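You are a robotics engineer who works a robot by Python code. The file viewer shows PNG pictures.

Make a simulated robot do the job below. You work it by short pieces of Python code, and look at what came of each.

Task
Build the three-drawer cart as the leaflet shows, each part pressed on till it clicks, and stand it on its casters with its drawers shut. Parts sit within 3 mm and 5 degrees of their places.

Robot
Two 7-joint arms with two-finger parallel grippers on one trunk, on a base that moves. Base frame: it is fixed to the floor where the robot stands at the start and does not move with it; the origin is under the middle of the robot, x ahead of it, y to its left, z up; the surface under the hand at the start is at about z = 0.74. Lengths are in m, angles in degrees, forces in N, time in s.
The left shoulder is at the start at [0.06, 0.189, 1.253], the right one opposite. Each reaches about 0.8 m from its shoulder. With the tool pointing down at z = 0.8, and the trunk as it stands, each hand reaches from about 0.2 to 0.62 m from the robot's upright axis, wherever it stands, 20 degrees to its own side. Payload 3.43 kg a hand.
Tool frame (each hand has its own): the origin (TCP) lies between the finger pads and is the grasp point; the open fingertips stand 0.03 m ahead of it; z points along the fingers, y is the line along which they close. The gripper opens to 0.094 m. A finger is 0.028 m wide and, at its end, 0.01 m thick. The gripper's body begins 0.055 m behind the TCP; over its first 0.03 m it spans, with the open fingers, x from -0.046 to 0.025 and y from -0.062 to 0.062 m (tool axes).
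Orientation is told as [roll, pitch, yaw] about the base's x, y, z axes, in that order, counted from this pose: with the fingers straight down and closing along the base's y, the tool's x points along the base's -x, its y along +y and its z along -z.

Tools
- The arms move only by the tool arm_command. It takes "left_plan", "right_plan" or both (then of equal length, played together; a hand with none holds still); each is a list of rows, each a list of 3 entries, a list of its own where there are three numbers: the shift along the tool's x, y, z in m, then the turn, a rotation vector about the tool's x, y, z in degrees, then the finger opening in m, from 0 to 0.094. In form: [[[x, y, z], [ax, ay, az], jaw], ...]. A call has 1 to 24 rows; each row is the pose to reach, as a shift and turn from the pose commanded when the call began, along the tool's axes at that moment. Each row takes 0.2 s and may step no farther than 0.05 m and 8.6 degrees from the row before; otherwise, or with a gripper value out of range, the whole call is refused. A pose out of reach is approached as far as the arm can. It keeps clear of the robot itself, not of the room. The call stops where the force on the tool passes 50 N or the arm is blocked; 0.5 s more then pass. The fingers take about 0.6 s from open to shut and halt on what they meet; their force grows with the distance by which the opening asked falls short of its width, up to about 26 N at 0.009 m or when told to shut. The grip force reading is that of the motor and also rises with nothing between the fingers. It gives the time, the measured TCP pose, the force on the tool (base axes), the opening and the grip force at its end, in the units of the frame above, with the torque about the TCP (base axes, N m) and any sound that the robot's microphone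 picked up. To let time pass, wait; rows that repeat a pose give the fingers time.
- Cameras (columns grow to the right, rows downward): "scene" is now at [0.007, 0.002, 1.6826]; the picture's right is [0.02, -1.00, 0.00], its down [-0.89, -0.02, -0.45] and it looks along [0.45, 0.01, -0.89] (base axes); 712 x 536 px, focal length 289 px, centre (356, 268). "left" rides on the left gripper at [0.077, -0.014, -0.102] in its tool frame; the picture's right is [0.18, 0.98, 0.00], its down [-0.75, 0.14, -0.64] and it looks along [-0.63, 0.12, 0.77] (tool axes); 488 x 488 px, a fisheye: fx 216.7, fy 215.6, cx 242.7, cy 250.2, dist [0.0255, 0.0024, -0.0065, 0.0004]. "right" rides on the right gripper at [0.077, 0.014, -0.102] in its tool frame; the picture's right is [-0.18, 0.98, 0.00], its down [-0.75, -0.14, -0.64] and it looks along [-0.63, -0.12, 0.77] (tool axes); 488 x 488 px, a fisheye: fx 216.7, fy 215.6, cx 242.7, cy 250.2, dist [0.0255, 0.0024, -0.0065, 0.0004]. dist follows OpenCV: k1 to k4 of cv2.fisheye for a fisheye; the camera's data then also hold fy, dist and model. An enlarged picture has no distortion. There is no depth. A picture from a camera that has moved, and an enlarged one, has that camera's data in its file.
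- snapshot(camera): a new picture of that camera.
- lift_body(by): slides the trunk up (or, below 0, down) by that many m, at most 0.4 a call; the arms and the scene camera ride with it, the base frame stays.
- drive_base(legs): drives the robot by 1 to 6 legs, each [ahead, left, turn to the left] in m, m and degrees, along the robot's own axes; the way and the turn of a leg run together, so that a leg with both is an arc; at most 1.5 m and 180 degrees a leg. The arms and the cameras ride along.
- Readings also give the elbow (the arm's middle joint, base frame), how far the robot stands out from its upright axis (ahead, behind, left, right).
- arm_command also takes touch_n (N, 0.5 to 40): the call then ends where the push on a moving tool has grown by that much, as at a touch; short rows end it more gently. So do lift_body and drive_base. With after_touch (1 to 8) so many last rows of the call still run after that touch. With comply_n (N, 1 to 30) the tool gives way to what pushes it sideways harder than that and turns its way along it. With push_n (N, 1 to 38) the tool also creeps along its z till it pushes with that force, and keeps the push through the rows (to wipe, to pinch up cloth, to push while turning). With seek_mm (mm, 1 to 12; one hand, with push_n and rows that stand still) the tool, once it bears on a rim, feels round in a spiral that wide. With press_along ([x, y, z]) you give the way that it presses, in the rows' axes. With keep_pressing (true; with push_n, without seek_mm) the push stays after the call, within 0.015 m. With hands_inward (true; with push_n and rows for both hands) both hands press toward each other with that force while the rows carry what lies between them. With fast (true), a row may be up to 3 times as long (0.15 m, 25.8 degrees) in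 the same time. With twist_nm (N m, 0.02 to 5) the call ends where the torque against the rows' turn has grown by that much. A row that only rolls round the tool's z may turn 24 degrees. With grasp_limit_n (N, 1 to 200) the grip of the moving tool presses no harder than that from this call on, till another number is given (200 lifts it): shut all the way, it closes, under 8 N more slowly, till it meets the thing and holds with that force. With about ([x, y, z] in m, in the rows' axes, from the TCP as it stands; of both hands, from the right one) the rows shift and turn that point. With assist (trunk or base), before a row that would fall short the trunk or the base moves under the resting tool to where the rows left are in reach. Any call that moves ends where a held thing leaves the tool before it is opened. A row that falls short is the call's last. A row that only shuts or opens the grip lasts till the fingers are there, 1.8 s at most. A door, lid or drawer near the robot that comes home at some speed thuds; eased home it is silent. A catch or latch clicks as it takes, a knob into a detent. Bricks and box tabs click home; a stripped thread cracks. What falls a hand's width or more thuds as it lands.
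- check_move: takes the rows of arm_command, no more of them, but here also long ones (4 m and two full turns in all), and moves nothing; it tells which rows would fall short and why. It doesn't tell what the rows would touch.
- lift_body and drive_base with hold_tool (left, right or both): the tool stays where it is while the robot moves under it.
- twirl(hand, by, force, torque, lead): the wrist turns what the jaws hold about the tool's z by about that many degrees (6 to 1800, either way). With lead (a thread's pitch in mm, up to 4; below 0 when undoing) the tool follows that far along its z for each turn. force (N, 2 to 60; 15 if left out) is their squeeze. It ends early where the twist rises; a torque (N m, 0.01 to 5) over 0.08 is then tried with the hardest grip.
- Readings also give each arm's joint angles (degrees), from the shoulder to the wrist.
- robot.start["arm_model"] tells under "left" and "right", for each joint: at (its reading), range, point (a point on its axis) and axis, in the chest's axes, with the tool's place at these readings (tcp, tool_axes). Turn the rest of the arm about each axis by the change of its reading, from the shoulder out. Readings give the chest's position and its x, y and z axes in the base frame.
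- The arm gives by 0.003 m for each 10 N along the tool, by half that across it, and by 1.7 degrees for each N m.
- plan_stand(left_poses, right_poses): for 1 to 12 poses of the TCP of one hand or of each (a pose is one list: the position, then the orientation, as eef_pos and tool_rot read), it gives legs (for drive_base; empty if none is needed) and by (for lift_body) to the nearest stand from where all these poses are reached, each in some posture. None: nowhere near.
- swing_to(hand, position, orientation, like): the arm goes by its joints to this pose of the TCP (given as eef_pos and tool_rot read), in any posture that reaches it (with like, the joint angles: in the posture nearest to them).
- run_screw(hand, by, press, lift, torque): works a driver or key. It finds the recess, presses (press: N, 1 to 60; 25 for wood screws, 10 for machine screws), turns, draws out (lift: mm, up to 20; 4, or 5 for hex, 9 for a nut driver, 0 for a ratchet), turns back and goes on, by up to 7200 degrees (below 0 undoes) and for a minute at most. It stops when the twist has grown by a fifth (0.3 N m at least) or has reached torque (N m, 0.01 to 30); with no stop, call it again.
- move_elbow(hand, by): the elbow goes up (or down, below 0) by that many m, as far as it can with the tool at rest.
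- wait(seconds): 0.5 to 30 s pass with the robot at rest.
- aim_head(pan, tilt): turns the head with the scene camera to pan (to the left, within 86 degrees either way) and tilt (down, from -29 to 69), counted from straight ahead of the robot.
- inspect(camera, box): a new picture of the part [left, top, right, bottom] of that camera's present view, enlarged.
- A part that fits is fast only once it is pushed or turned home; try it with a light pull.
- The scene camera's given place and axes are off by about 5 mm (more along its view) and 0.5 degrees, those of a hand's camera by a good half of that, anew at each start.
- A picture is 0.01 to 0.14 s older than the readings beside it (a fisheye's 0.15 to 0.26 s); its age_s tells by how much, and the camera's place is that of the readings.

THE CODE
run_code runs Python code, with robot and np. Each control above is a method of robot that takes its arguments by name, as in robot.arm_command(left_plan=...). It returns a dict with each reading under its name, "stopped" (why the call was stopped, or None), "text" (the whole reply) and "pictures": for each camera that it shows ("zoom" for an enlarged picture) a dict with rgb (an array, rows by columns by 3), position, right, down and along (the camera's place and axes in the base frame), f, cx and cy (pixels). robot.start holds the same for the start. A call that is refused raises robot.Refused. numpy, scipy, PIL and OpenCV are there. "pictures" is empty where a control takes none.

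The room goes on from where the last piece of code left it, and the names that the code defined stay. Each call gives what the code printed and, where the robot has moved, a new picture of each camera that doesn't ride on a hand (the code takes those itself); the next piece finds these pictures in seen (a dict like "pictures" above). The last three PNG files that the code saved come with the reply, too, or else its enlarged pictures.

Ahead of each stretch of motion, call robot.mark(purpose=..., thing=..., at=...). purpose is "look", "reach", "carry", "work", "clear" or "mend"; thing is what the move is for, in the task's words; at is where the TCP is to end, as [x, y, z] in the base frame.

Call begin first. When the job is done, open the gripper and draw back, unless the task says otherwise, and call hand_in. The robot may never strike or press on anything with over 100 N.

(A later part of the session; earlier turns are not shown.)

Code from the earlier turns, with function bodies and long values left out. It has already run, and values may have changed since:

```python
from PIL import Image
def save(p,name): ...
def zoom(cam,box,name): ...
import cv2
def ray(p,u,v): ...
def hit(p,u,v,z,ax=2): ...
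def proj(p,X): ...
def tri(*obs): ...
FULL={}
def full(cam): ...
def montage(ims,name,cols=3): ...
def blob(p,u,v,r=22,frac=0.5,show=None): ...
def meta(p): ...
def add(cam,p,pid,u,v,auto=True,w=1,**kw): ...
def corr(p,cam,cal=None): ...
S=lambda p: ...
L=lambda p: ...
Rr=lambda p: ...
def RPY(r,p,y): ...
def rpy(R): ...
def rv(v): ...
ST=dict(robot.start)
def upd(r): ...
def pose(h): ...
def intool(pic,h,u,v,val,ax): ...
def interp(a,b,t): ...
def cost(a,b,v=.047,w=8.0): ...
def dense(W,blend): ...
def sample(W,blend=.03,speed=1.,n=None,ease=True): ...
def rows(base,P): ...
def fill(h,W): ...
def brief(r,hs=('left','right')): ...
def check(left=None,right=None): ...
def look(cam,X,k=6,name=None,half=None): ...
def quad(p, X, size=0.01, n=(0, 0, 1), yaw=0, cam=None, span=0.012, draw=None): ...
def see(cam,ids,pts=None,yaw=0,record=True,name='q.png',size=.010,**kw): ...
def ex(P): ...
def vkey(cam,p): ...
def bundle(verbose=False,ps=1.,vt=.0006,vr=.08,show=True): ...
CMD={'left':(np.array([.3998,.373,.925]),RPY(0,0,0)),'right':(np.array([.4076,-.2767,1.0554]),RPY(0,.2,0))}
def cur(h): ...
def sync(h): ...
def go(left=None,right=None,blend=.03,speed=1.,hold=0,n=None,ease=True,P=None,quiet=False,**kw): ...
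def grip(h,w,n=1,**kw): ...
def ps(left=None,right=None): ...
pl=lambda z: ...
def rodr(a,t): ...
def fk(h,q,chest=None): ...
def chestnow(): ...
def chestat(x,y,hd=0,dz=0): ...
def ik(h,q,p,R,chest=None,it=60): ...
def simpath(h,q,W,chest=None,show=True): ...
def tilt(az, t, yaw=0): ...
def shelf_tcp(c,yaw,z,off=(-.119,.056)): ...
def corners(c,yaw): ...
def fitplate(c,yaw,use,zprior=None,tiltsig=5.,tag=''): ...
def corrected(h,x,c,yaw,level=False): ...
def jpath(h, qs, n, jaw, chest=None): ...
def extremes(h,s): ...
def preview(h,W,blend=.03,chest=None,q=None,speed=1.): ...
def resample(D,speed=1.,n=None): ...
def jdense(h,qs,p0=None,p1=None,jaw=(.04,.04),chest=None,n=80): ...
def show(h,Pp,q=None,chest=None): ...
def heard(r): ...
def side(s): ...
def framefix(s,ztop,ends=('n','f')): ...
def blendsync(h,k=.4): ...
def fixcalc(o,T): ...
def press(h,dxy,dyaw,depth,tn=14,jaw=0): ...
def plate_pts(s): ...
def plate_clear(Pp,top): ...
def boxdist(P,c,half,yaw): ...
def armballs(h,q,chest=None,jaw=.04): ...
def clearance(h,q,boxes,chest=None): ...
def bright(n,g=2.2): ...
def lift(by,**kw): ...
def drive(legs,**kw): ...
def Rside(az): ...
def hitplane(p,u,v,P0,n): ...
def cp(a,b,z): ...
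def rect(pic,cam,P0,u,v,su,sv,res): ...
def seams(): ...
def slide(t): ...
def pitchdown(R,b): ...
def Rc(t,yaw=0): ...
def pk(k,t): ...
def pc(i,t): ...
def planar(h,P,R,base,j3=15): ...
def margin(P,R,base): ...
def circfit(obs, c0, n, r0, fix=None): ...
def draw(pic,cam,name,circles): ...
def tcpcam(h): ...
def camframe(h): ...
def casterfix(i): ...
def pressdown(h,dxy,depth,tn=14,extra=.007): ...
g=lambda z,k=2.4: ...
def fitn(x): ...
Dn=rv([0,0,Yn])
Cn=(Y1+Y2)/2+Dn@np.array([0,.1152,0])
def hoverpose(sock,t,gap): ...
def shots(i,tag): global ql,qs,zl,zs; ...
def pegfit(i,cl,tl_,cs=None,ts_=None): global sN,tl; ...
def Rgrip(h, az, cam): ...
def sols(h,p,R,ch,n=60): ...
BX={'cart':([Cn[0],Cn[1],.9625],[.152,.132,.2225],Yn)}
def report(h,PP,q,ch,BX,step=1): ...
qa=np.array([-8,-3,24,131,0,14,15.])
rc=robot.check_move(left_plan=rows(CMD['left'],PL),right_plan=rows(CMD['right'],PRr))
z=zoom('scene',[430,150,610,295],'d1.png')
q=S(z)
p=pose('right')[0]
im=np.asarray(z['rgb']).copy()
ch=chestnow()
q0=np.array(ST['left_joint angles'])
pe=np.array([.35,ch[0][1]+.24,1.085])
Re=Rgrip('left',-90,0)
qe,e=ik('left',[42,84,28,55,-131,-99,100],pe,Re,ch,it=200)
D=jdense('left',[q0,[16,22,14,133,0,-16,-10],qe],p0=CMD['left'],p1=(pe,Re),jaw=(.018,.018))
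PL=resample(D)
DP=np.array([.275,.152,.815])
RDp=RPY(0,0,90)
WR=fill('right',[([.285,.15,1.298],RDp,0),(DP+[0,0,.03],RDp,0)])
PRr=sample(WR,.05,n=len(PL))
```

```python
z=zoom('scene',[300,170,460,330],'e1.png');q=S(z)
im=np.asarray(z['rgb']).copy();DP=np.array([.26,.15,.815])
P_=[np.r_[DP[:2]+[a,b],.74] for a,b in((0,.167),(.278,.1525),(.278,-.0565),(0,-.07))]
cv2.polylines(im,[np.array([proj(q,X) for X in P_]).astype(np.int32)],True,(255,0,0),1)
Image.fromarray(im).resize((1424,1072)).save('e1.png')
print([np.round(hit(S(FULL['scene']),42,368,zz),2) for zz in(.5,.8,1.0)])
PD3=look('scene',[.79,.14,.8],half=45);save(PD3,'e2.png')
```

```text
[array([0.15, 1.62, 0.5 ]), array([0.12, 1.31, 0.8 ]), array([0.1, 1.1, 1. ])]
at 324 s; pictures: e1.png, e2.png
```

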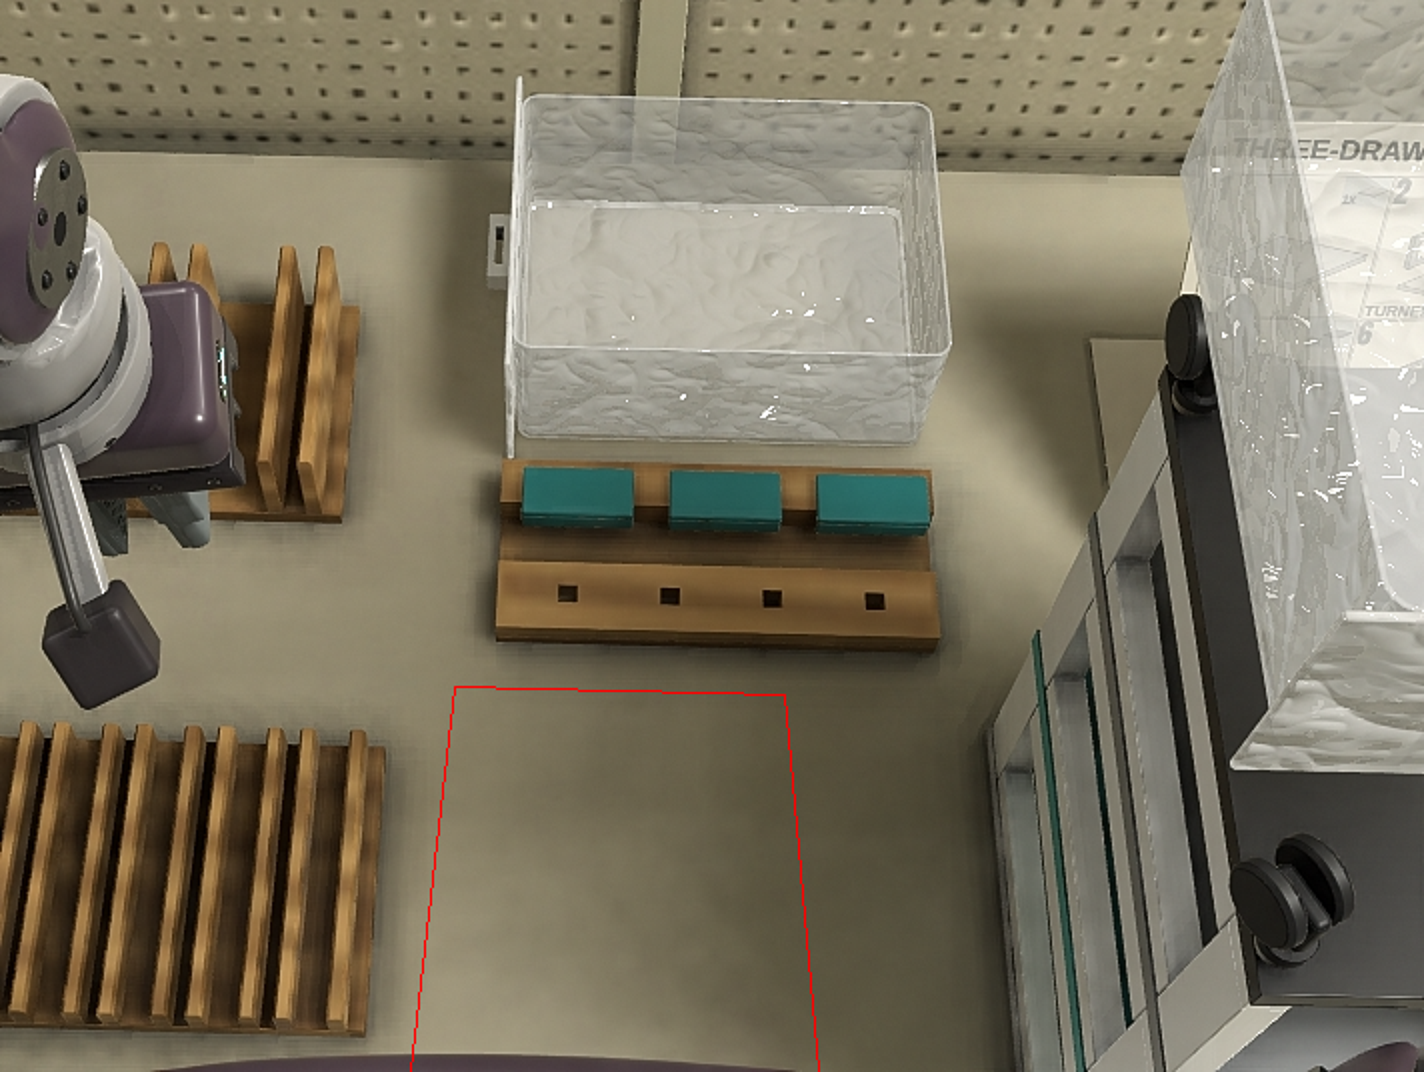

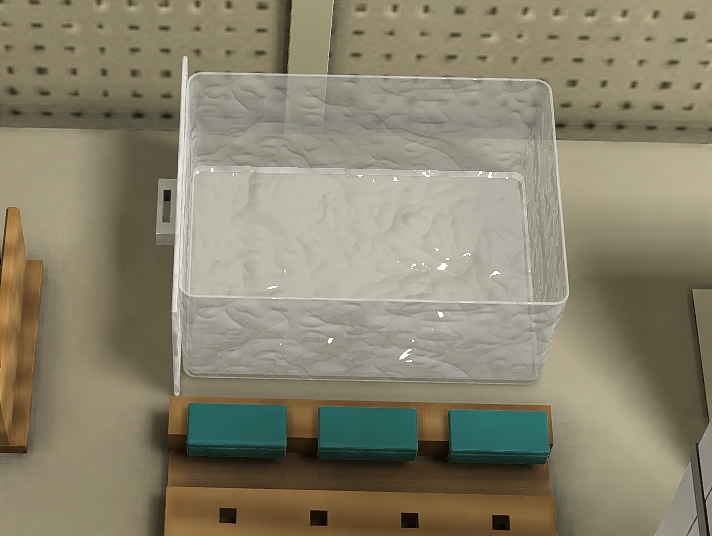

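```python
sync('right');CMD['right']=(CMD['right'][0],RPY(0,0,90));blendsync('left',1.)
DP=np.array([.26,.148,.815])
D=jdense('left',[np.array(ST['left_joint angles']),[16,22,14,133,0,-16,-10],qe],p0=CMD['left'],p1=(pe,Re),jaw=(.018,.018));PL=resample(D,n=24)
print(max(cost(a,b) for a,b in zip([(*CMD['left'],.018)]+PL[:-1],PL)))
WR=fill('right',[([.28,.15,1.298],RDp,0),(DP+[0,0,.02],RDp,0)]);PRr=sample(WR,.05,n=24)
rc=robot.check_move(left_plan=rows(CMD['left'],PL),right_plan=rows(CMD['right'],PRr));print(rc['text'])
if 'every row' in rc['text']:
    r=go(P={'left':PL,'right':PRr})
```

```text
1.006440332235617
every row is in reach
t 329.9 stopped: None
  left [0.3515, 0.4757, 1.0825] [-90.1, 0.3, 0.1] F [0.3, 0.3, -0.2] T [-0.02, -0.01, 0.0] w 0.0176 g 0.1 q [41.0, 84.4, 24.8, 59.3, -130.5, -97.6, 98.9]
  right [0.2598, 0.1521, 0.8375] [-0.2, -0.1, 90.1] F [0.3, -0.6, -2.7] T [-0.1, 0.28, 0.0] w 0.0114 g 26.1 q [-26.9, 82.1, 44.1, 70.2, 0.0, -16.7, -63.3]
  | left joints allow a turn about the tool's z of: [280.0, -70.0]
  | right joints allow a turn about the tool's z of: [230.0, -110.0]
  read-cmd left [ 1.5  0.7 -2.5 -0.1  0.3  0.1]
  read-cmd right [-0.2  4.1  2.5  0.1 -0.2  0.1]
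at 330 s; pictures: scene
```

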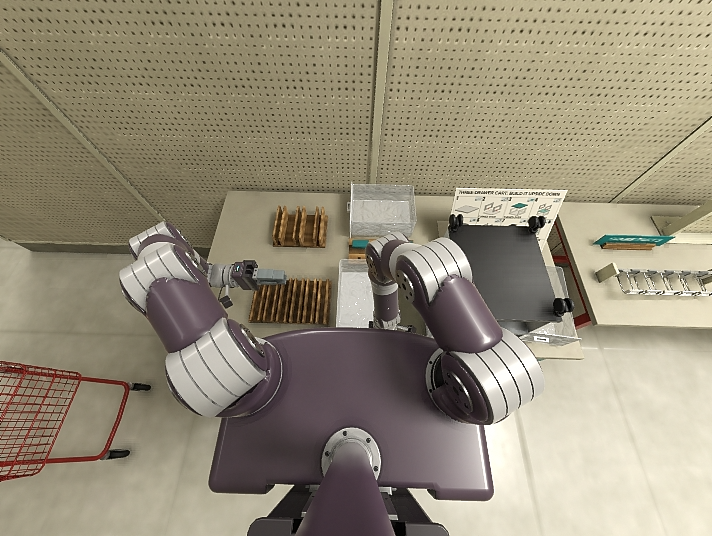

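```python
p,R=CMD['right']
r=go(P={'right':[(p-[0,0,z],R,0) for z in(.005,.01,.014,.017,.019,.021,.023,.025,.027,.029)]},touch_n=3.5)
ch=chestnow();q0=np.array(ST['right_joint angles']);p,R=CMD['right']
q1,e=ik('right',q0,p+[0,0,.10],R,ch,it=200);print(np.round(q1))
pe_r=np.array([.35,ch[0][1]-.24,1.29]);Re_r=Rgrip('right',-90,0)
qe_r,e=ik('right',[42,45,20,100,-110,-90,90],pe_r,Re_r,ch,it=200);print(np.round(qe_r),e)
for qm in ([-15,15,35,115,-25,-45,-10],):
    D=dense([(p,R,.04),(p+[0,0,.10],R,.04)],0)[:-1]+jdense('right',[q1,qm,qe_r],p0=(p+[0,0,.10],R),p1=(pe_r,Re_r),jaw=(.04,.018))
    PRr=resample(D);print(len(PRr));report('right',PRr,q0.copy(),ch,BX)
```

```text
t 332.2 stopped: stopped in row 9 (right hand): the force on the tool changed by as much as was asked; the commanded pose now lies on the row's line, as far along as the tool got
  right [0.2605, 0.1519, 0.8148] [-0.5, -0.3, 90.3] F [0.2, -0.1, -1.7] T [-0.22, -0.07, -0.03] w 0.0114 g 26.4 q [-26.7, 87.4, 42.5, 65.6, -0.2, -16.2, -63.3]
  | right joints allow a turn about the tool's z of: [230.0, -100.0]
  | stopped in row 9 (right hand): the force on the tool changed by as much as was asked; the commanded pose now lies on the row's line, as far along as the tool got
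  read-cmd right [0. 0. 0. 0. 0. 0.]
[-26.  64.  49.  86.  -0. -19. -64.]
[  42.   50.   18.   97. -130. -100.  101.] 1.5859284198576768e-06
29
[0.26  0.152 0.84 ] [-26.  82.  44.  70.  -0. -17. -64.] 0.000 cart 0.069(cam) tip 0.175
[0.26  0.152 0.886] [-26.  71.  48.  80.  -0. -19. -64.] 0.000 cart 0.069(cam) tip 0.175
[0.273 0.158 0.924] [-26.  62.  49.  87.  -1. -20. -62.] 0.000 cart 0.073(cam) tip 0.182
[0.305 0.173 0.952] [-26.  56.  48.  89.  -2. -22. -58.] 0.000 cart 0.084(cam) tip 0.198
[0.336 0.187 0.984] [-25.  51.  47.  92.  -3. -23. -54.] 0.000 cart 0.094(cam) tip 0.212
[0.364 0.199 1.018] [-24.  45.  47.  95.  -5. -25. -50.] 0.000 cart 0.103(cam) tip 0.225
[0.389 0.209 1.055] [-24.  39.  46.  98.  -7. -27. -45.] 0.000 cart 0.110(cam) tip 0.236
[0.411 0.216 1.094] [-23.  34.  45. 101.  -9. -29. -41.] 0.000 cart 0.117(cam) tip 0.244
[0.43  0.222 1.135] [-22.  28.  44. 104. -11. -32. -36.] 0.000 cart 0.122(cam) tip 0.251
[0.447 0.226 1.178] [-20.  23.  42. 108. -14. -34. -30.] 0.000 cart 0.128(cam) tip 0.256
[0.461 0.228 1.221] [-19.  18.  41. 110. -17. -38. -23.] 0.000 cart 0.138(cam) tip 0.260
[0.472 0.229 1.259] [-17.  14.  39. 112. -21. -41. -16.] 0.000 cart 0.150(cam) tip 0.267
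[0.484 0.229 1.287] [-15.  13.  38. 113. -26. -45.  -8.] 0.000 cart 0.160(cam) tip 0.277
[0.495 0.227 1.31 ] [-12.  13.  37. 113. -32. -49.   1.] 0.000 cart 0.168(cam) tip 0.286
[0.502 0.223 1.333] [ -9.  13.  35. 113. -38. -54.  10.] 0.000 cart 0.174(cam) tip 0.294
[0.507 0.216 1.354] [ -5.  13.  33. 112. -45. -58.  19.] 0.000 cart 0.179(cam) tip 0.301
[0.507 0.206 1.37 ] [ -1.  14.  32. 112. -53. -63.  28.] 0.000 cart 0.180(cam) tip 0.304
[0.503 0.193 1.381] [  3.  16.  30. 111. -61. -68.  38.] 0.000 cart 0.177(cam) tip 0.303
[0.497 0.178 1.386] [  8.  18.  28. 110. -69. -72.  47.] 0.000 cart 0.171(cam) tip 0.296
[0.488 0.16  1.385] [ 12.  20.  27. 109. -77. -76.  55.] 0.000 cart 0.161(cam) tip 0.284
[0.476 0.142 1.38 ] [ 16.  23.  26. 108. -84. -80.  62.] 0.000 cart 0.151(cam) tip 0.268
[0.464 0.122 1.371] [ 20.  25.  25. 107. -92. -83.  69.] 0.000 cart 0.140(body) tip 0.249
[0.449 0.102 1.361] [ 24.  29.  24. 105. -98. -87.  75.] 0.000 cart 0.124(body) tip 0.229
[0.433 0.082 1.349] [  27.   32.   24.  103. -105.  -90.   81.] 0.000 cart 0.107(body) tip 0.207
[0.416 0.062 1.336] [  31.   35.   23.  101. -111.  -92.   86.] 0.000 cart 0.092(body) tip 0.186
[0.397 0.043 1.322] [  34.   39.   23.   99. -117.  -95.   91.] 0.000 cart 0.075(body) tip 0.164
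[0.376 0.023 1.308] [  38.   43.   22.   97. -123.  -98.   96.] 0.000 cart 0.060(body) tip 0.142
[0.359 0.009 1.296] [  40.   46.   22.   95. -128. -100.  100.] 0.000 cart 0.049(body) tip 0.126
[0.35  0.001 1.29 ] [  42.   48.   22.   94. -130. -100.  102.] 0.000 cart 0.043(body) tip 0.118
at 332 s; pictures: scene
```

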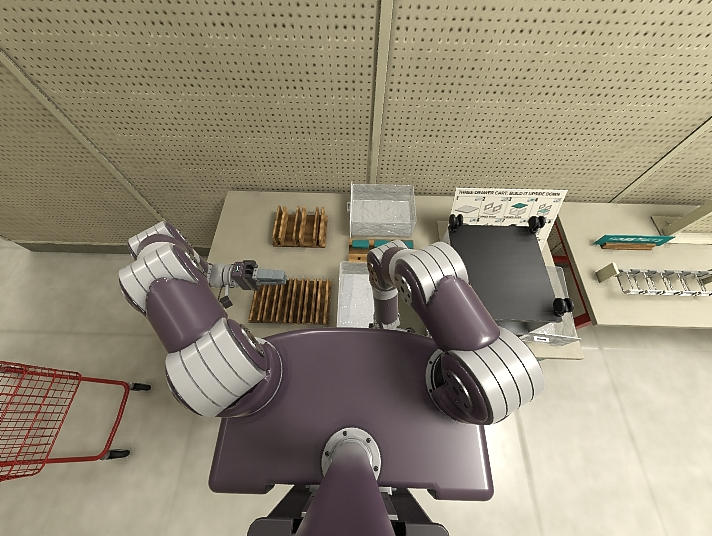

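```python
robot.mark(purpose='clear',thing='drawer',at=[float(x) for x in p+[0,0,.1]])
r=go(P={'right':[(p-[0,0,.001],R,.04)]},quiet=True);print(r['right_force'],r['right_width'])
robot.mark(purpose='reach',thing='cart',at=[.377,-.251,.9325])
rc=robot.check_move(right_plan=rows(CMD['right'],PRr[:24]));print(rc['text'])
if 'every row' in rc['text']:
    r=go(P={'right':PRr})
    print(clearance('right',np.array(ST['right_joint angles']),BX))
    full('right');save(FULL['right'],'r5.png')
```

```text
[0.8, -0.5, -0.9] 0.0395
every row is in reach
t 341.1 stopped: None
  right [0.3526, 0.0032, 1.2895] [89.8, 0.3, -0.1] F [0.9, -0.3, -0.5] T [-0.01, 0.01, -0.01] w 0.0187 g 0.0 q [41.2, 47.0, 23.1, 94.1, -129.9, -100.1, 102.3]
  | right joints allow a turn about the tool's z of: [70.0, -280.0]
  read-cmd right [ 2.6  1.8 -0.5 -0.2  0.3 -0.1]
cart 0.043(body)
at 341 s; pictures: scene, r5.png
```

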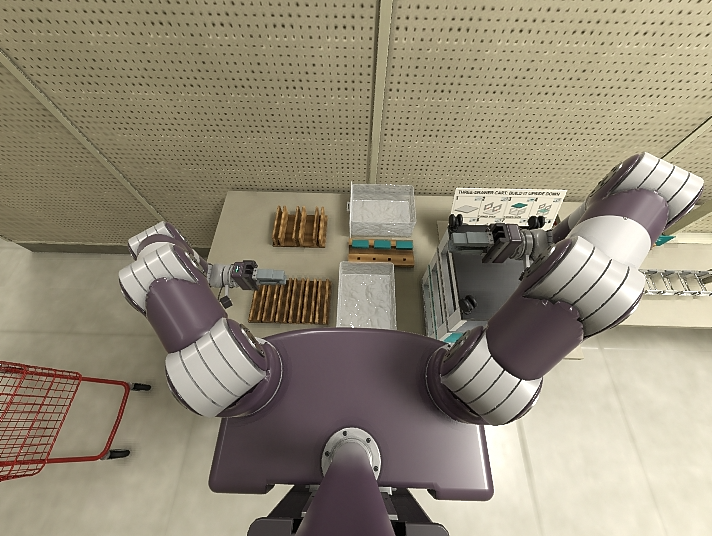

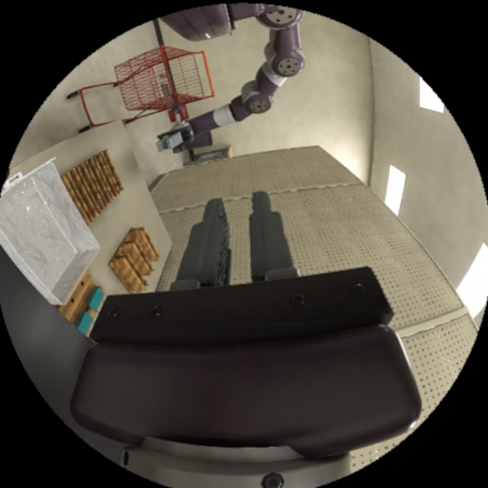

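```python
zc=zoom('right',[140,0,320,120],'ch.png');bright('ch.png',1.6)
q=Rr(zc);im=np.asarray(Image.open('ch.png')).copy();cy_=ST['chest position'][1];cz_=ST['chest position'][2]
for xx,col in((.10,(255,0,0)),(.15,(0,255,0))):
    for yy in(-.12,.12):
        P_=[[xx,cy_+yy,cz_+dz] for dz in(-.25,-.15,-.05,.05)]
        uv=np.array([proj(q,X) for X in P_]).astype(np.int32);cv2.polylines(im,[uv],False,col,1)
        for u in uv: cv2.circle(im,tuple(int(t) for t in u),3,col,1)
Image.fromarray(im).resize((976,976)).save('ch.png')
r=drive([[-.03,-.392,0.1]])
full('scene');full('left');full('right');montage([FULL['left'],FULL['right']],'lr.png')
```

```text
t 344.0 stopped: None
  left [0.3209, 0.0872, 1.0857] [-90.0, 0.3, 0.2] F [-0.1, -0.3, 0.3] T [-0.01, 0.0, 0.02] w 0.0176 g 0.1 q [41.1, 84.2, 24.9, 59.5, -130.6, -97.5, 98.8]
  right [0.3247, -0.3869, 1.289] [89.9, 0.4, -0.1] F [-0.4, 0.1, -0.2] T [0.01, 0.0, -0.02] w 0.0187 g 0.0 q [41.1, 47.0, 23.1, 94.0, -129.9, -100.1, 102.3]
base [-0.0285 -0.1509  0.1   ] [array([1.7, 3.8, 0.7]), array([ 3.9,  3.3, -1. ])]
at 344 s; pictures: scene, ch.png, lr.png
```

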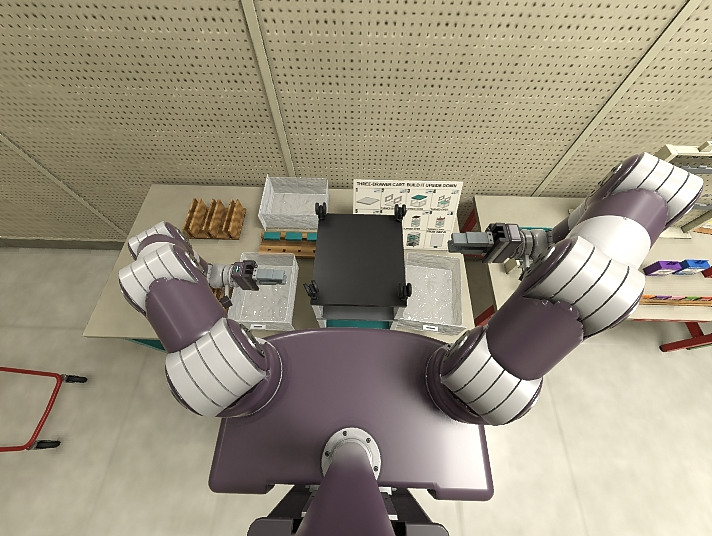

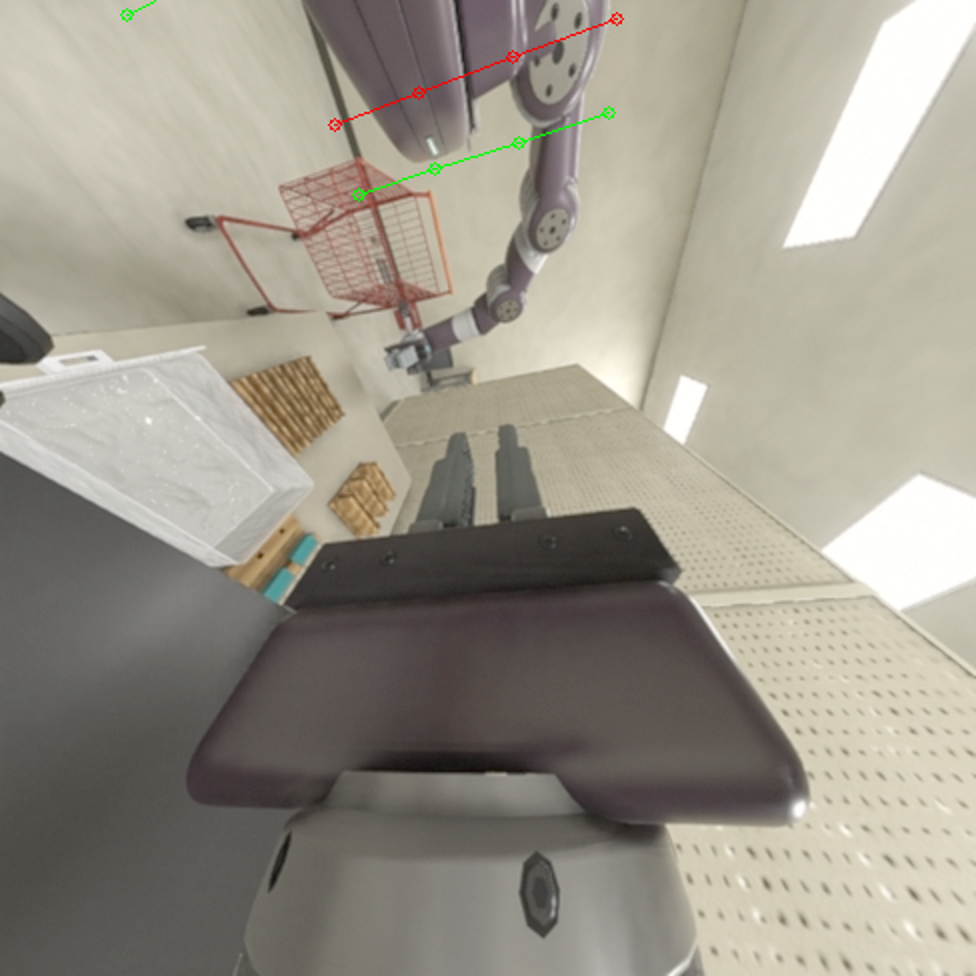

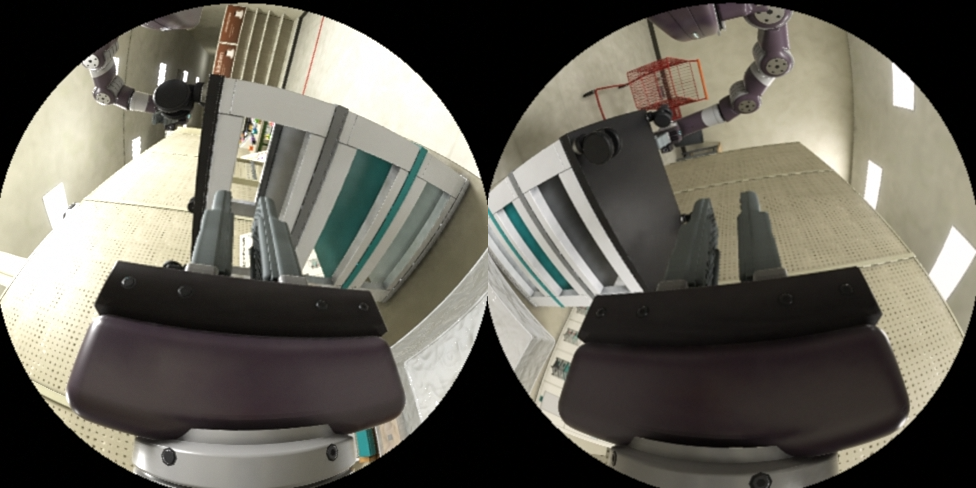

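```python
ims=[];ZZ=[]
for a,b in((1,1),(1,-1),(-1,-1),(-1,1)):
    X=np.r_[Cn[:2],1.134]+Dn@[a*.1435,b*.1242,0];z=look('scene',X,half=12);ZZ.append(z)
    im=g(z,2.0).copy();u,v=proj(S(z),X);cv2.drawMarker(im,(int(u),int(v)),(255,0,0),cv2.MARKER_CROSS,20,1);ims.append(im)
montage(ims,'cc.png',cols=2)
def outline():
    P=[[x,z] for x in np.linspace(-.144,.144,13) for z in(-.1925,.2015)]+[[x,z] for z in np.linspace(-.1925,.2015,15) for x in(-.144,.144)]
    for cx in(-.1152,.1342): P+=[[cx+.018*np.cos(t),.2325+.018*np.sin(t)] for t in np.linspace(0,6.28,12)]
    return np.array(P)
OL=outline()
def segd(P,poly):
    d=np.full(len(P),9.)
    for a,b in zip(poly[:-1],poly[1:]):
        a,b=np.array(a),np.array(b);t=np.clip((P-a)@(b-a)/((b-a)@(b-a)),0,1);d=np.minimum(d,np.linalg.norm(P-a-t[:,None]*(b-a),axis=1))
    return d.min()
def gaps(th,x,z,cz=1.312,bx=-.0285):
    c,s=np.cos(np.radians(th)),np.sin(np.radians(th));P=np.c_[x+c*OL[:,0]-s*OL[:,1],z+s*OL[:,0]+c*OL[:,1]]
    return P[:,1].min()-.74,segd(P,[(.62,.74),(.62,.755),(.77,1.013)]),segd(P,[(bx+.05,cz-.45),(bx+.125,cz-.27),(bx+.17,cz-.17),(bx+.17,cz-.08),(bx+.135,cz+.06),(bx+.1,cz+.5)])
TH=[0,0,15,30,60,90,120,150,165,180,180]
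XX=[.377,.385,.41,.435,.465,.47,.47,.455,.435,.42,.42]
ZZ_=[.9325,.975,1.02,1.045,1.06,1.06,1.06,1.065,1.055,1.025,1.005]
for k in range(len(TH)-1):
    for t in(0,.5): 
        v=[np.interp(k+t,range(len(TH)),A_) for A_ in(TH,XX,ZZ_)];print(np.round(v,3),np.round(gaps(*v),3))
```

```text
[0.    0.377 0.932] [0.    0.099 0.092]
[0.    0.381 0.954] [0.021 0.095 0.096]
[0.    0.385 0.975] [0.042 0.095 0.1  ]
[7.5   0.397 0.998] [0.048 0.083 0.087]
[15.    0.41  1.02] [0.057 0.077 0.077]
[22.5    0.422  1.032] [0.06  0.07  0.068]
[30.     0.435  1.045] [0.066 0.067 0.06 ]
[45.     0.45   1.052] [0.075 0.074 0.045]
[60.     0.465  1.06 ] [0.099 0.094 0.068]
[75.     0.468  1.06 ] [0.131 0.062 0.103]
[90.    0.47  1.06] [0.176 0.044 0.078]
[105.     0.47   1.06] [0.129 0.045 0.052]
[120.     0.47   1.06] [0.086 0.062 0.07 ]
[135.      0.462   1.062] [0.059 0.109 0.1  ]
[150.      0.455   1.065] [0.048 0.154 0.141]
[157.5     0.445   1.06 ] [0.044 0.135 0.163]
[165.      0.435   1.055] [0.043 0.119 0.163]
[172.5     0.428   1.04 ] [0.036 0.098 0.153]
[180.      0.42    1.025] [0.035 0.075 0.134]
[180.      0.42    1.015] [0.025 0.071 0.134]
at 344 s; pictures: cc.png
```

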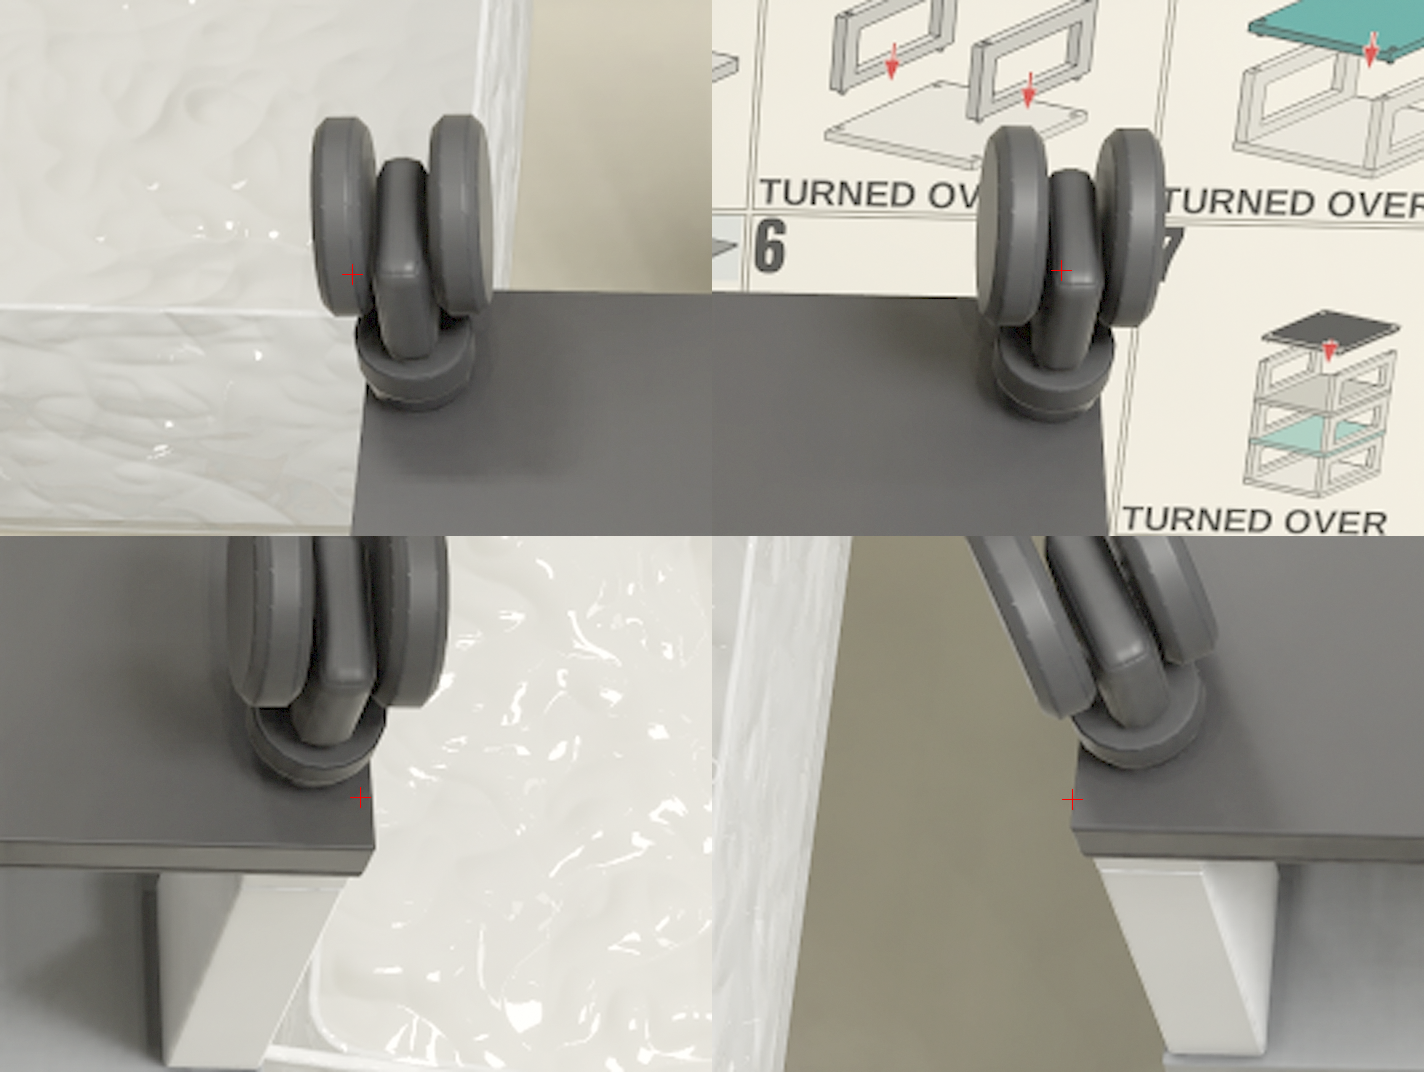

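```python
nr=hit(S(ZZ[2]),376,310,1.134);nl_=hit(S(ZZ[3]),359,291,1.134);fl_=hit(S(ZZ[0]),600,292,1.134);fr_=hit(S(ZZ[1]),100,294,1.134)
sl=hit(S(ZZ[0]),358,460,1.134);sr=hit(S(ZZ[1]),393,480,1.134)
print(nr,nl_,np.linalg.norm(nr-nl_),fl_,fr_,sl,sr)
Yn=np.degrees(np.arctan2(((sl+sr)/2-(nr+nl_)/2)[1],((sl+sr)/2-(nr+nl_)/2)[0]));Dn=rv([0,0,Yn]);Cn=(nr+nl_)/2+Dn@[.1435,0,0];Cn[2]=0;print(Cn,Yn,'length',((fl_+fr_)/2-(nr+nl_)/2)[0])
r=lift(-.10)
for h in CMD: blendsync(h,1.)
RG={h:Dn@Rgrip(h,-90,0) for h in CMD};SG={'left':1,'right':-1}
PREG={h:cp(0,SG[h]*(.1242+.03+.014),.9345) for h in CMD};print(PREG)
W={'left':[(PREG['left'],RG['left'],.018)],'right':[(PREG['right']+[-.005,-.02,.06],RG['right'],.018),(PREG['right'],RG['right'],.018)]}
rc=check(right=W['right']);rc2=check(left=W['left'])
if 'every row' in rc['text'] and 'every row' in rc2['text']:
    r=go(left=W['left'],right=W['right'],hold=2,speed=.9)
    full('scene');full('left');full('right');montage([FULL['left'],FULL['right']],'lr.png')
```

```text
[ 0.2276 -0.2821  1.134 ] [ 0.2266 -0.0319  1.134 ] 0.25022135480334823 [ 0.5155 -0.0736  1.134 ] [ 0.5158 -0.2273  1.134 ] [ 0.4755 -0.0311  1.134 ] [ 0.4748 -0.2808  1.134 ]
[ 0.3706 -0.1564  0.    ] 0.2317446450306471 length 0.28855553964656433
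t 345.7 stopped: None
  left [0.3199, 0.0873, 0.9865] [-90.1, 0.3, 0.2] F [0.5, -0.1, -0.2] T [-0.01, 0.01, -0.01] w 0.0176 g 0.0 q [41.1, 84.9, 24.2, 59.6, -130.6, -97.5, 98.7]
  right [0.3246, -0.386, 1.1899] [89.8, 0.3, 0.0] F [-0.3, 0.3, 0.2] T [0.0, -0.01, 0.0] w 0.0187 g 0.1 q [41.1, 47.1, 23.7, 93.4, -129.8, -100.1, 102.3]
trunk [-0.884, 0.106] [array([0.7, 3.9, 1.5]), array([ 3.8,  4.2, -0.1])]
{'left': array([0.3699, 0.0118, 0.9345]), 'right': array([ 0.3713, -0.3246,  0.9345])}
every row is in reach
every row is in reach
t 348.7 stopped: None
  left [0.3708, 0.0133, 0.9317] [-90.1, -0.1, 0.0] F [-0.6, -0.5, -0.3] T [0.0, -0.03, 0.03] w 0.0176 g 0.1 q [27.6, 99.0, 18.6, 47.9, -117.0, -96.8, 102.6]
  right [0.3716, -0.3252, 0.9343] [90.2, 0.0, 0.4] F [0.1, 0.4, 0.0] T [0.0, 0.01, -0.05] w 0.0187 g 0.0 q [29.7, 100.3, 15.1, 49.3, -118.9, -97.7, 103.2]
  | left_mean force: [0.23, 0.07, -0.28]
  | right_mean force: [0.18, 0.02, -0.01]
  | left joints allow a turn about the tool's z of: [290.0, -70.0]
  | right joints allow a turn about the tool's z of: [70.0, -290.0]
  read-cmd left [ 0.9  1.5 -2.8 -0.1 -0.1 -0.2]
  read-cmd right [ 0.3 -0.6 -0.2  0.2  0.   0.2]
at 349 s; pictures: scene, lr.png
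```

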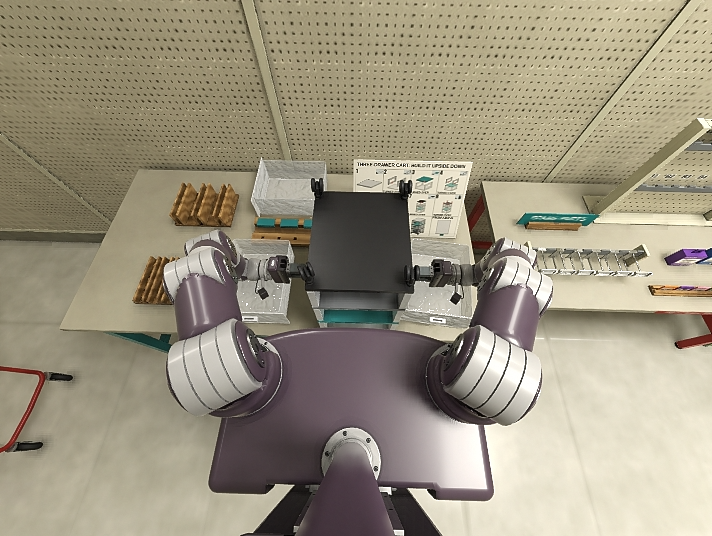

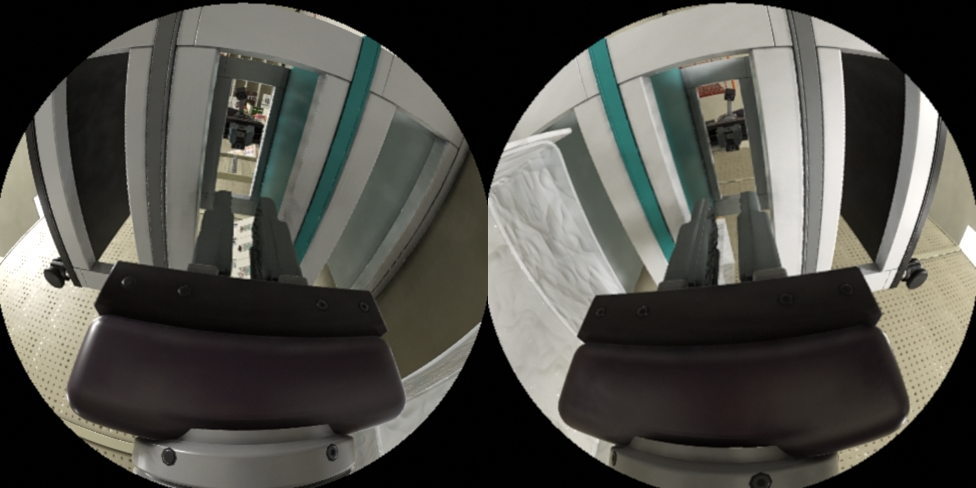

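```python
ims=[]
for h in('left','right'):
    z=robot.inspect(camera=h,box=[120,10,370,260])['pictures']['zoom'];q=corr(z,h);im=g(z,1.6).copy();globals()['ZW'+h]=z
    for zz,col in((.9325+.036,(255,0,0)),(.9325-.036,(255,0,0)),(.9325+.0565,(0,0,255)),(.9325-.0565,(0,0,255))):
        cv2.polylines(im,[np.array([proj(q,cp(a,SG[h]*.125,zz)) for a in(-.12,.1)]).astype(np.int32)],False,col,1)
    ims.append(cv2.resize(im,(800,800),interpolation=cv2.INTER_CUBIC))
montage(ims,'ww.png',cols=2)
```

```text
at 349 s; pictures: ww.png
```

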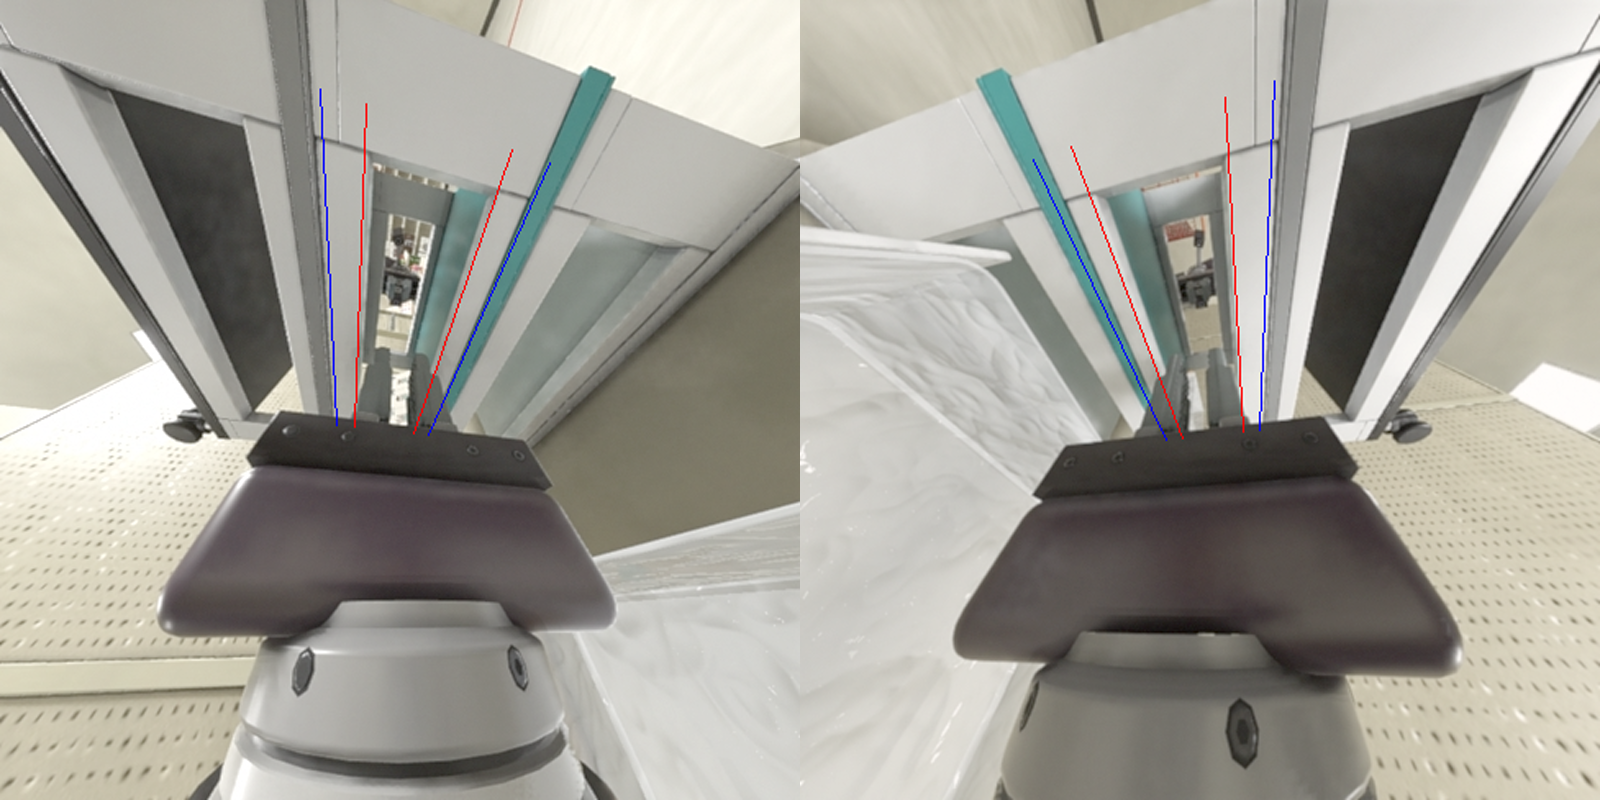

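```python
k=488/800
for h,pts in(('left',dict(grey_lo=(315,139),top=(367,151),bot=(490,186),teal_hi=(530,197),end_teal=(580,76))),('right',dict(grey_lo=(479,141),top=(425,152),bot=(294,189),teal_hi=(252,201),end_teal=(212,80)))):
    q=corr(globals()['ZW'+h],h)
    print(h,{n:np.round(Dn.T@(hitplane(q,u*k,v*k,cp(0,SG[h]*.125,.9),Dn[:,1])-Cn),4).tolist() for n,(u,v) in pts.items()})
print(tcpcam('left'),tcpcam('right'))
```

```text
left {'grey_lo': [-0.1062, 0.125, 0.9926], 'top': [-0.1071, 0.125, 0.9676], 'bot': [-0.1072, 0.125, 0.902], 'teal_hi': [-0.1074, 0.125, 0.8784], 'end_teal': [-0.1432, 0.125, 0.8792]}
right {'grey_lo': [-0.1042, -0.125, 0.9922], 'top': [-0.1056, -0.125, 0.9673], 'bot': [-0.1059, -0.125, 0.8997], 'teal_hi': [-0.106, -0.125, 0.8755], 'end_teal': [-0.1397, -0.125, 0.8826]}
[0.3709 0.0139 0.933 ] [ 0.3725 -0.3248  0.936 ]
at 349 s; pictures: none, as the robot has not moved
```

```python
GP_={'left':cp(0,.098,.9355),'right':cp(0,-.098,.9325)}
r=go(left=[(GP_['left'],RG['left'],.018)],right=[(GP_['right'],RG['right'],.018)],speed=.5)
if not r['stopped'] and max(np.abs(r['left_force']).max(),np.abs(r['right_force']).max())<3:
    r=go(P={h:[(*CMD[h],.052)] for h in CMD})
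    full('left');full('right');montage([FULL['left'],FULL['right']],'lr.png')
```

```text
t 350.2 stopped: None
  left [0.3707, -0.056, 0.9324] [-90.1, -0.1, -0.1] F [0.1, -0.1, 0.0] T [0.01, 0.0, 0.03] w 0.0176 g 0.0 q [17.7, 94.6, 23.2, 53.9, -107.7, -92.6, 97.6]
  right [0.3716, -0.255, 0.9321] [90.2, 0.0, 0.4] F [-0.2, 0.8, 1.3] T [-0.03, 0.01, 0.01] w 0.0187 g 0.1 q [19.9, 96.6, 19.6, 54.9, -109.9, -93.2, 98.1]
  | left joints allow a turn about the tool's z of: [280.0, -70.0]
  | right joints allow a turn about the tool's z of: [70.0, -280.0]
  read-cmd left [ 0.5  2.4 -3.1 -0.1 -0.1 -0.3]
  read-cmd right [ 0.6 -0.6 -0.4  0.2  0.   0.2]
t 355.3 stopped: None
  left [0.3718, -0.0559, 0.9314] [-90.0, -0.1, 0.0] F [-1.2, -0.2, -6.1] T [0.04, 0.01, 0.0] w 0.0382 g 0.1 q [17.8, 94.8, 23.1, 53.7, -107.8, -92.5, 97.7]
  right [0.3714, -0.2551, 0.9317] [90.1, -0.1, 0.4] F [-1.5, -0.8, -1.7] T [-0.05, 0.0, -0.01] w 0.038 g 0.1 q [19.9, 96.6, 19.7, 55.0, -109.9, -93.1, 98.0]
  | left_mean force: [-0.42, 0.07, -6.23]
  | right_mean force: [-1.04, -0.16, -2.07]
  | left joints allow a turn about the tool's z of: [280.0, -70.0]
  | right joints allow a turn about the tool's z of: [70.0, -280.0]
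  read-cmd left [ 1.6  2.5 -4.1  0.  -0.1 -0.2]
  read-cmd right [ 0.4 -0.7 -0.8  0.1 -0.1  0.2]
at 356 s; pictures: scene, lr.png
```

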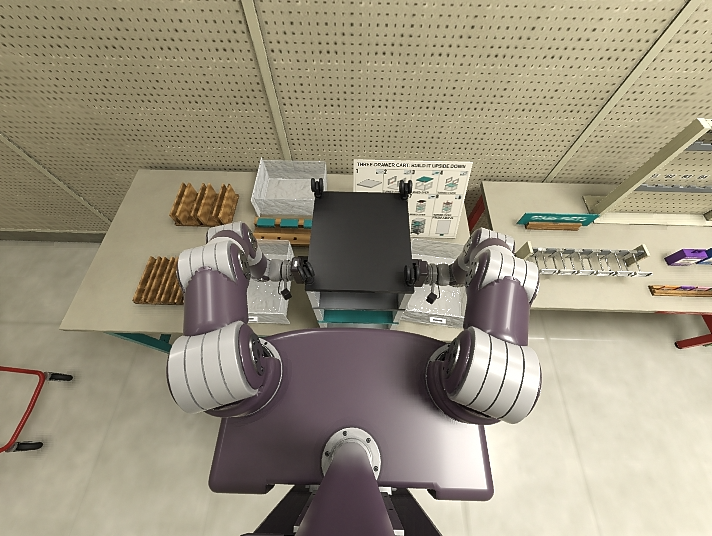

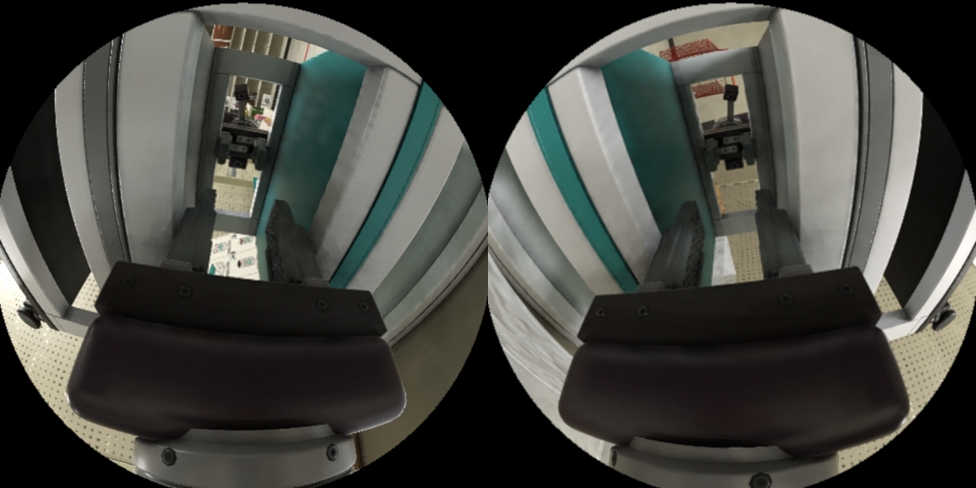

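```python
robot.mark(purpose='carry',thing='cart',at=[.42,-.056,.9925])
F0={h:CMD[h] for h in CMD};F0['left']=(F0['left'][0]+[0,0,-.0008],F0['left'][1]);AX0=np.array([.3716,0,.9316]);AXD=rv([0,0,.1])@[0,1,0]
def fp(h,th,x,z): return (F0[h][0]+[x-AX0[0],0,z-AX0[2]],rv(-th*AXD)@F0[h][1],.052)
r=go(P={h:[fp(h,0,AX0[0]+d*.25,AX0[2]+d) for d in(.003,.008,.016,.026,.036,.042,.044)] for h in CMD},hold=0)
print(r.get('heard'))
full('left');full('right');montage([FULL['left'],FULL['right']],'lr.png')
```

```text
t 357.3 stopped: None
  left [0.3832, -0.0553, 0.9764] [-89.9, 0.0, -0.1] F [-0.6, 2.5, -8.4] T [0.08, 0.03, -0.07] w 0.0382 g 0.1 q [17.3, 84.8, 25.7, 61.6, -107.4, -92.2, 97.3]
  right [0.3827, -0.2546, 0.9738] [90.2, 0.0, 0.2] F [1.0, -2.9, -7.4] T [0.05, 0.03, -0.06] w 0.038 g 0.0 q [19.4, 86.8, 22.2, 63.0, -109.3, -92.9, 97.3]
  | left joints allow a turn about the tool's z of: [290.0, -70.0]
  | right joints allow a turn about the tool's z of: [70.0, -280.0]
  read-cmd left [ 2.   3.1 -2.3  0.1  0.  -0.3]
  read-cmd right [ 0.7 -0.2 -2.7  0.2  0.  -0. ]
None
at 358 s; pictures: scene, lr.png
```

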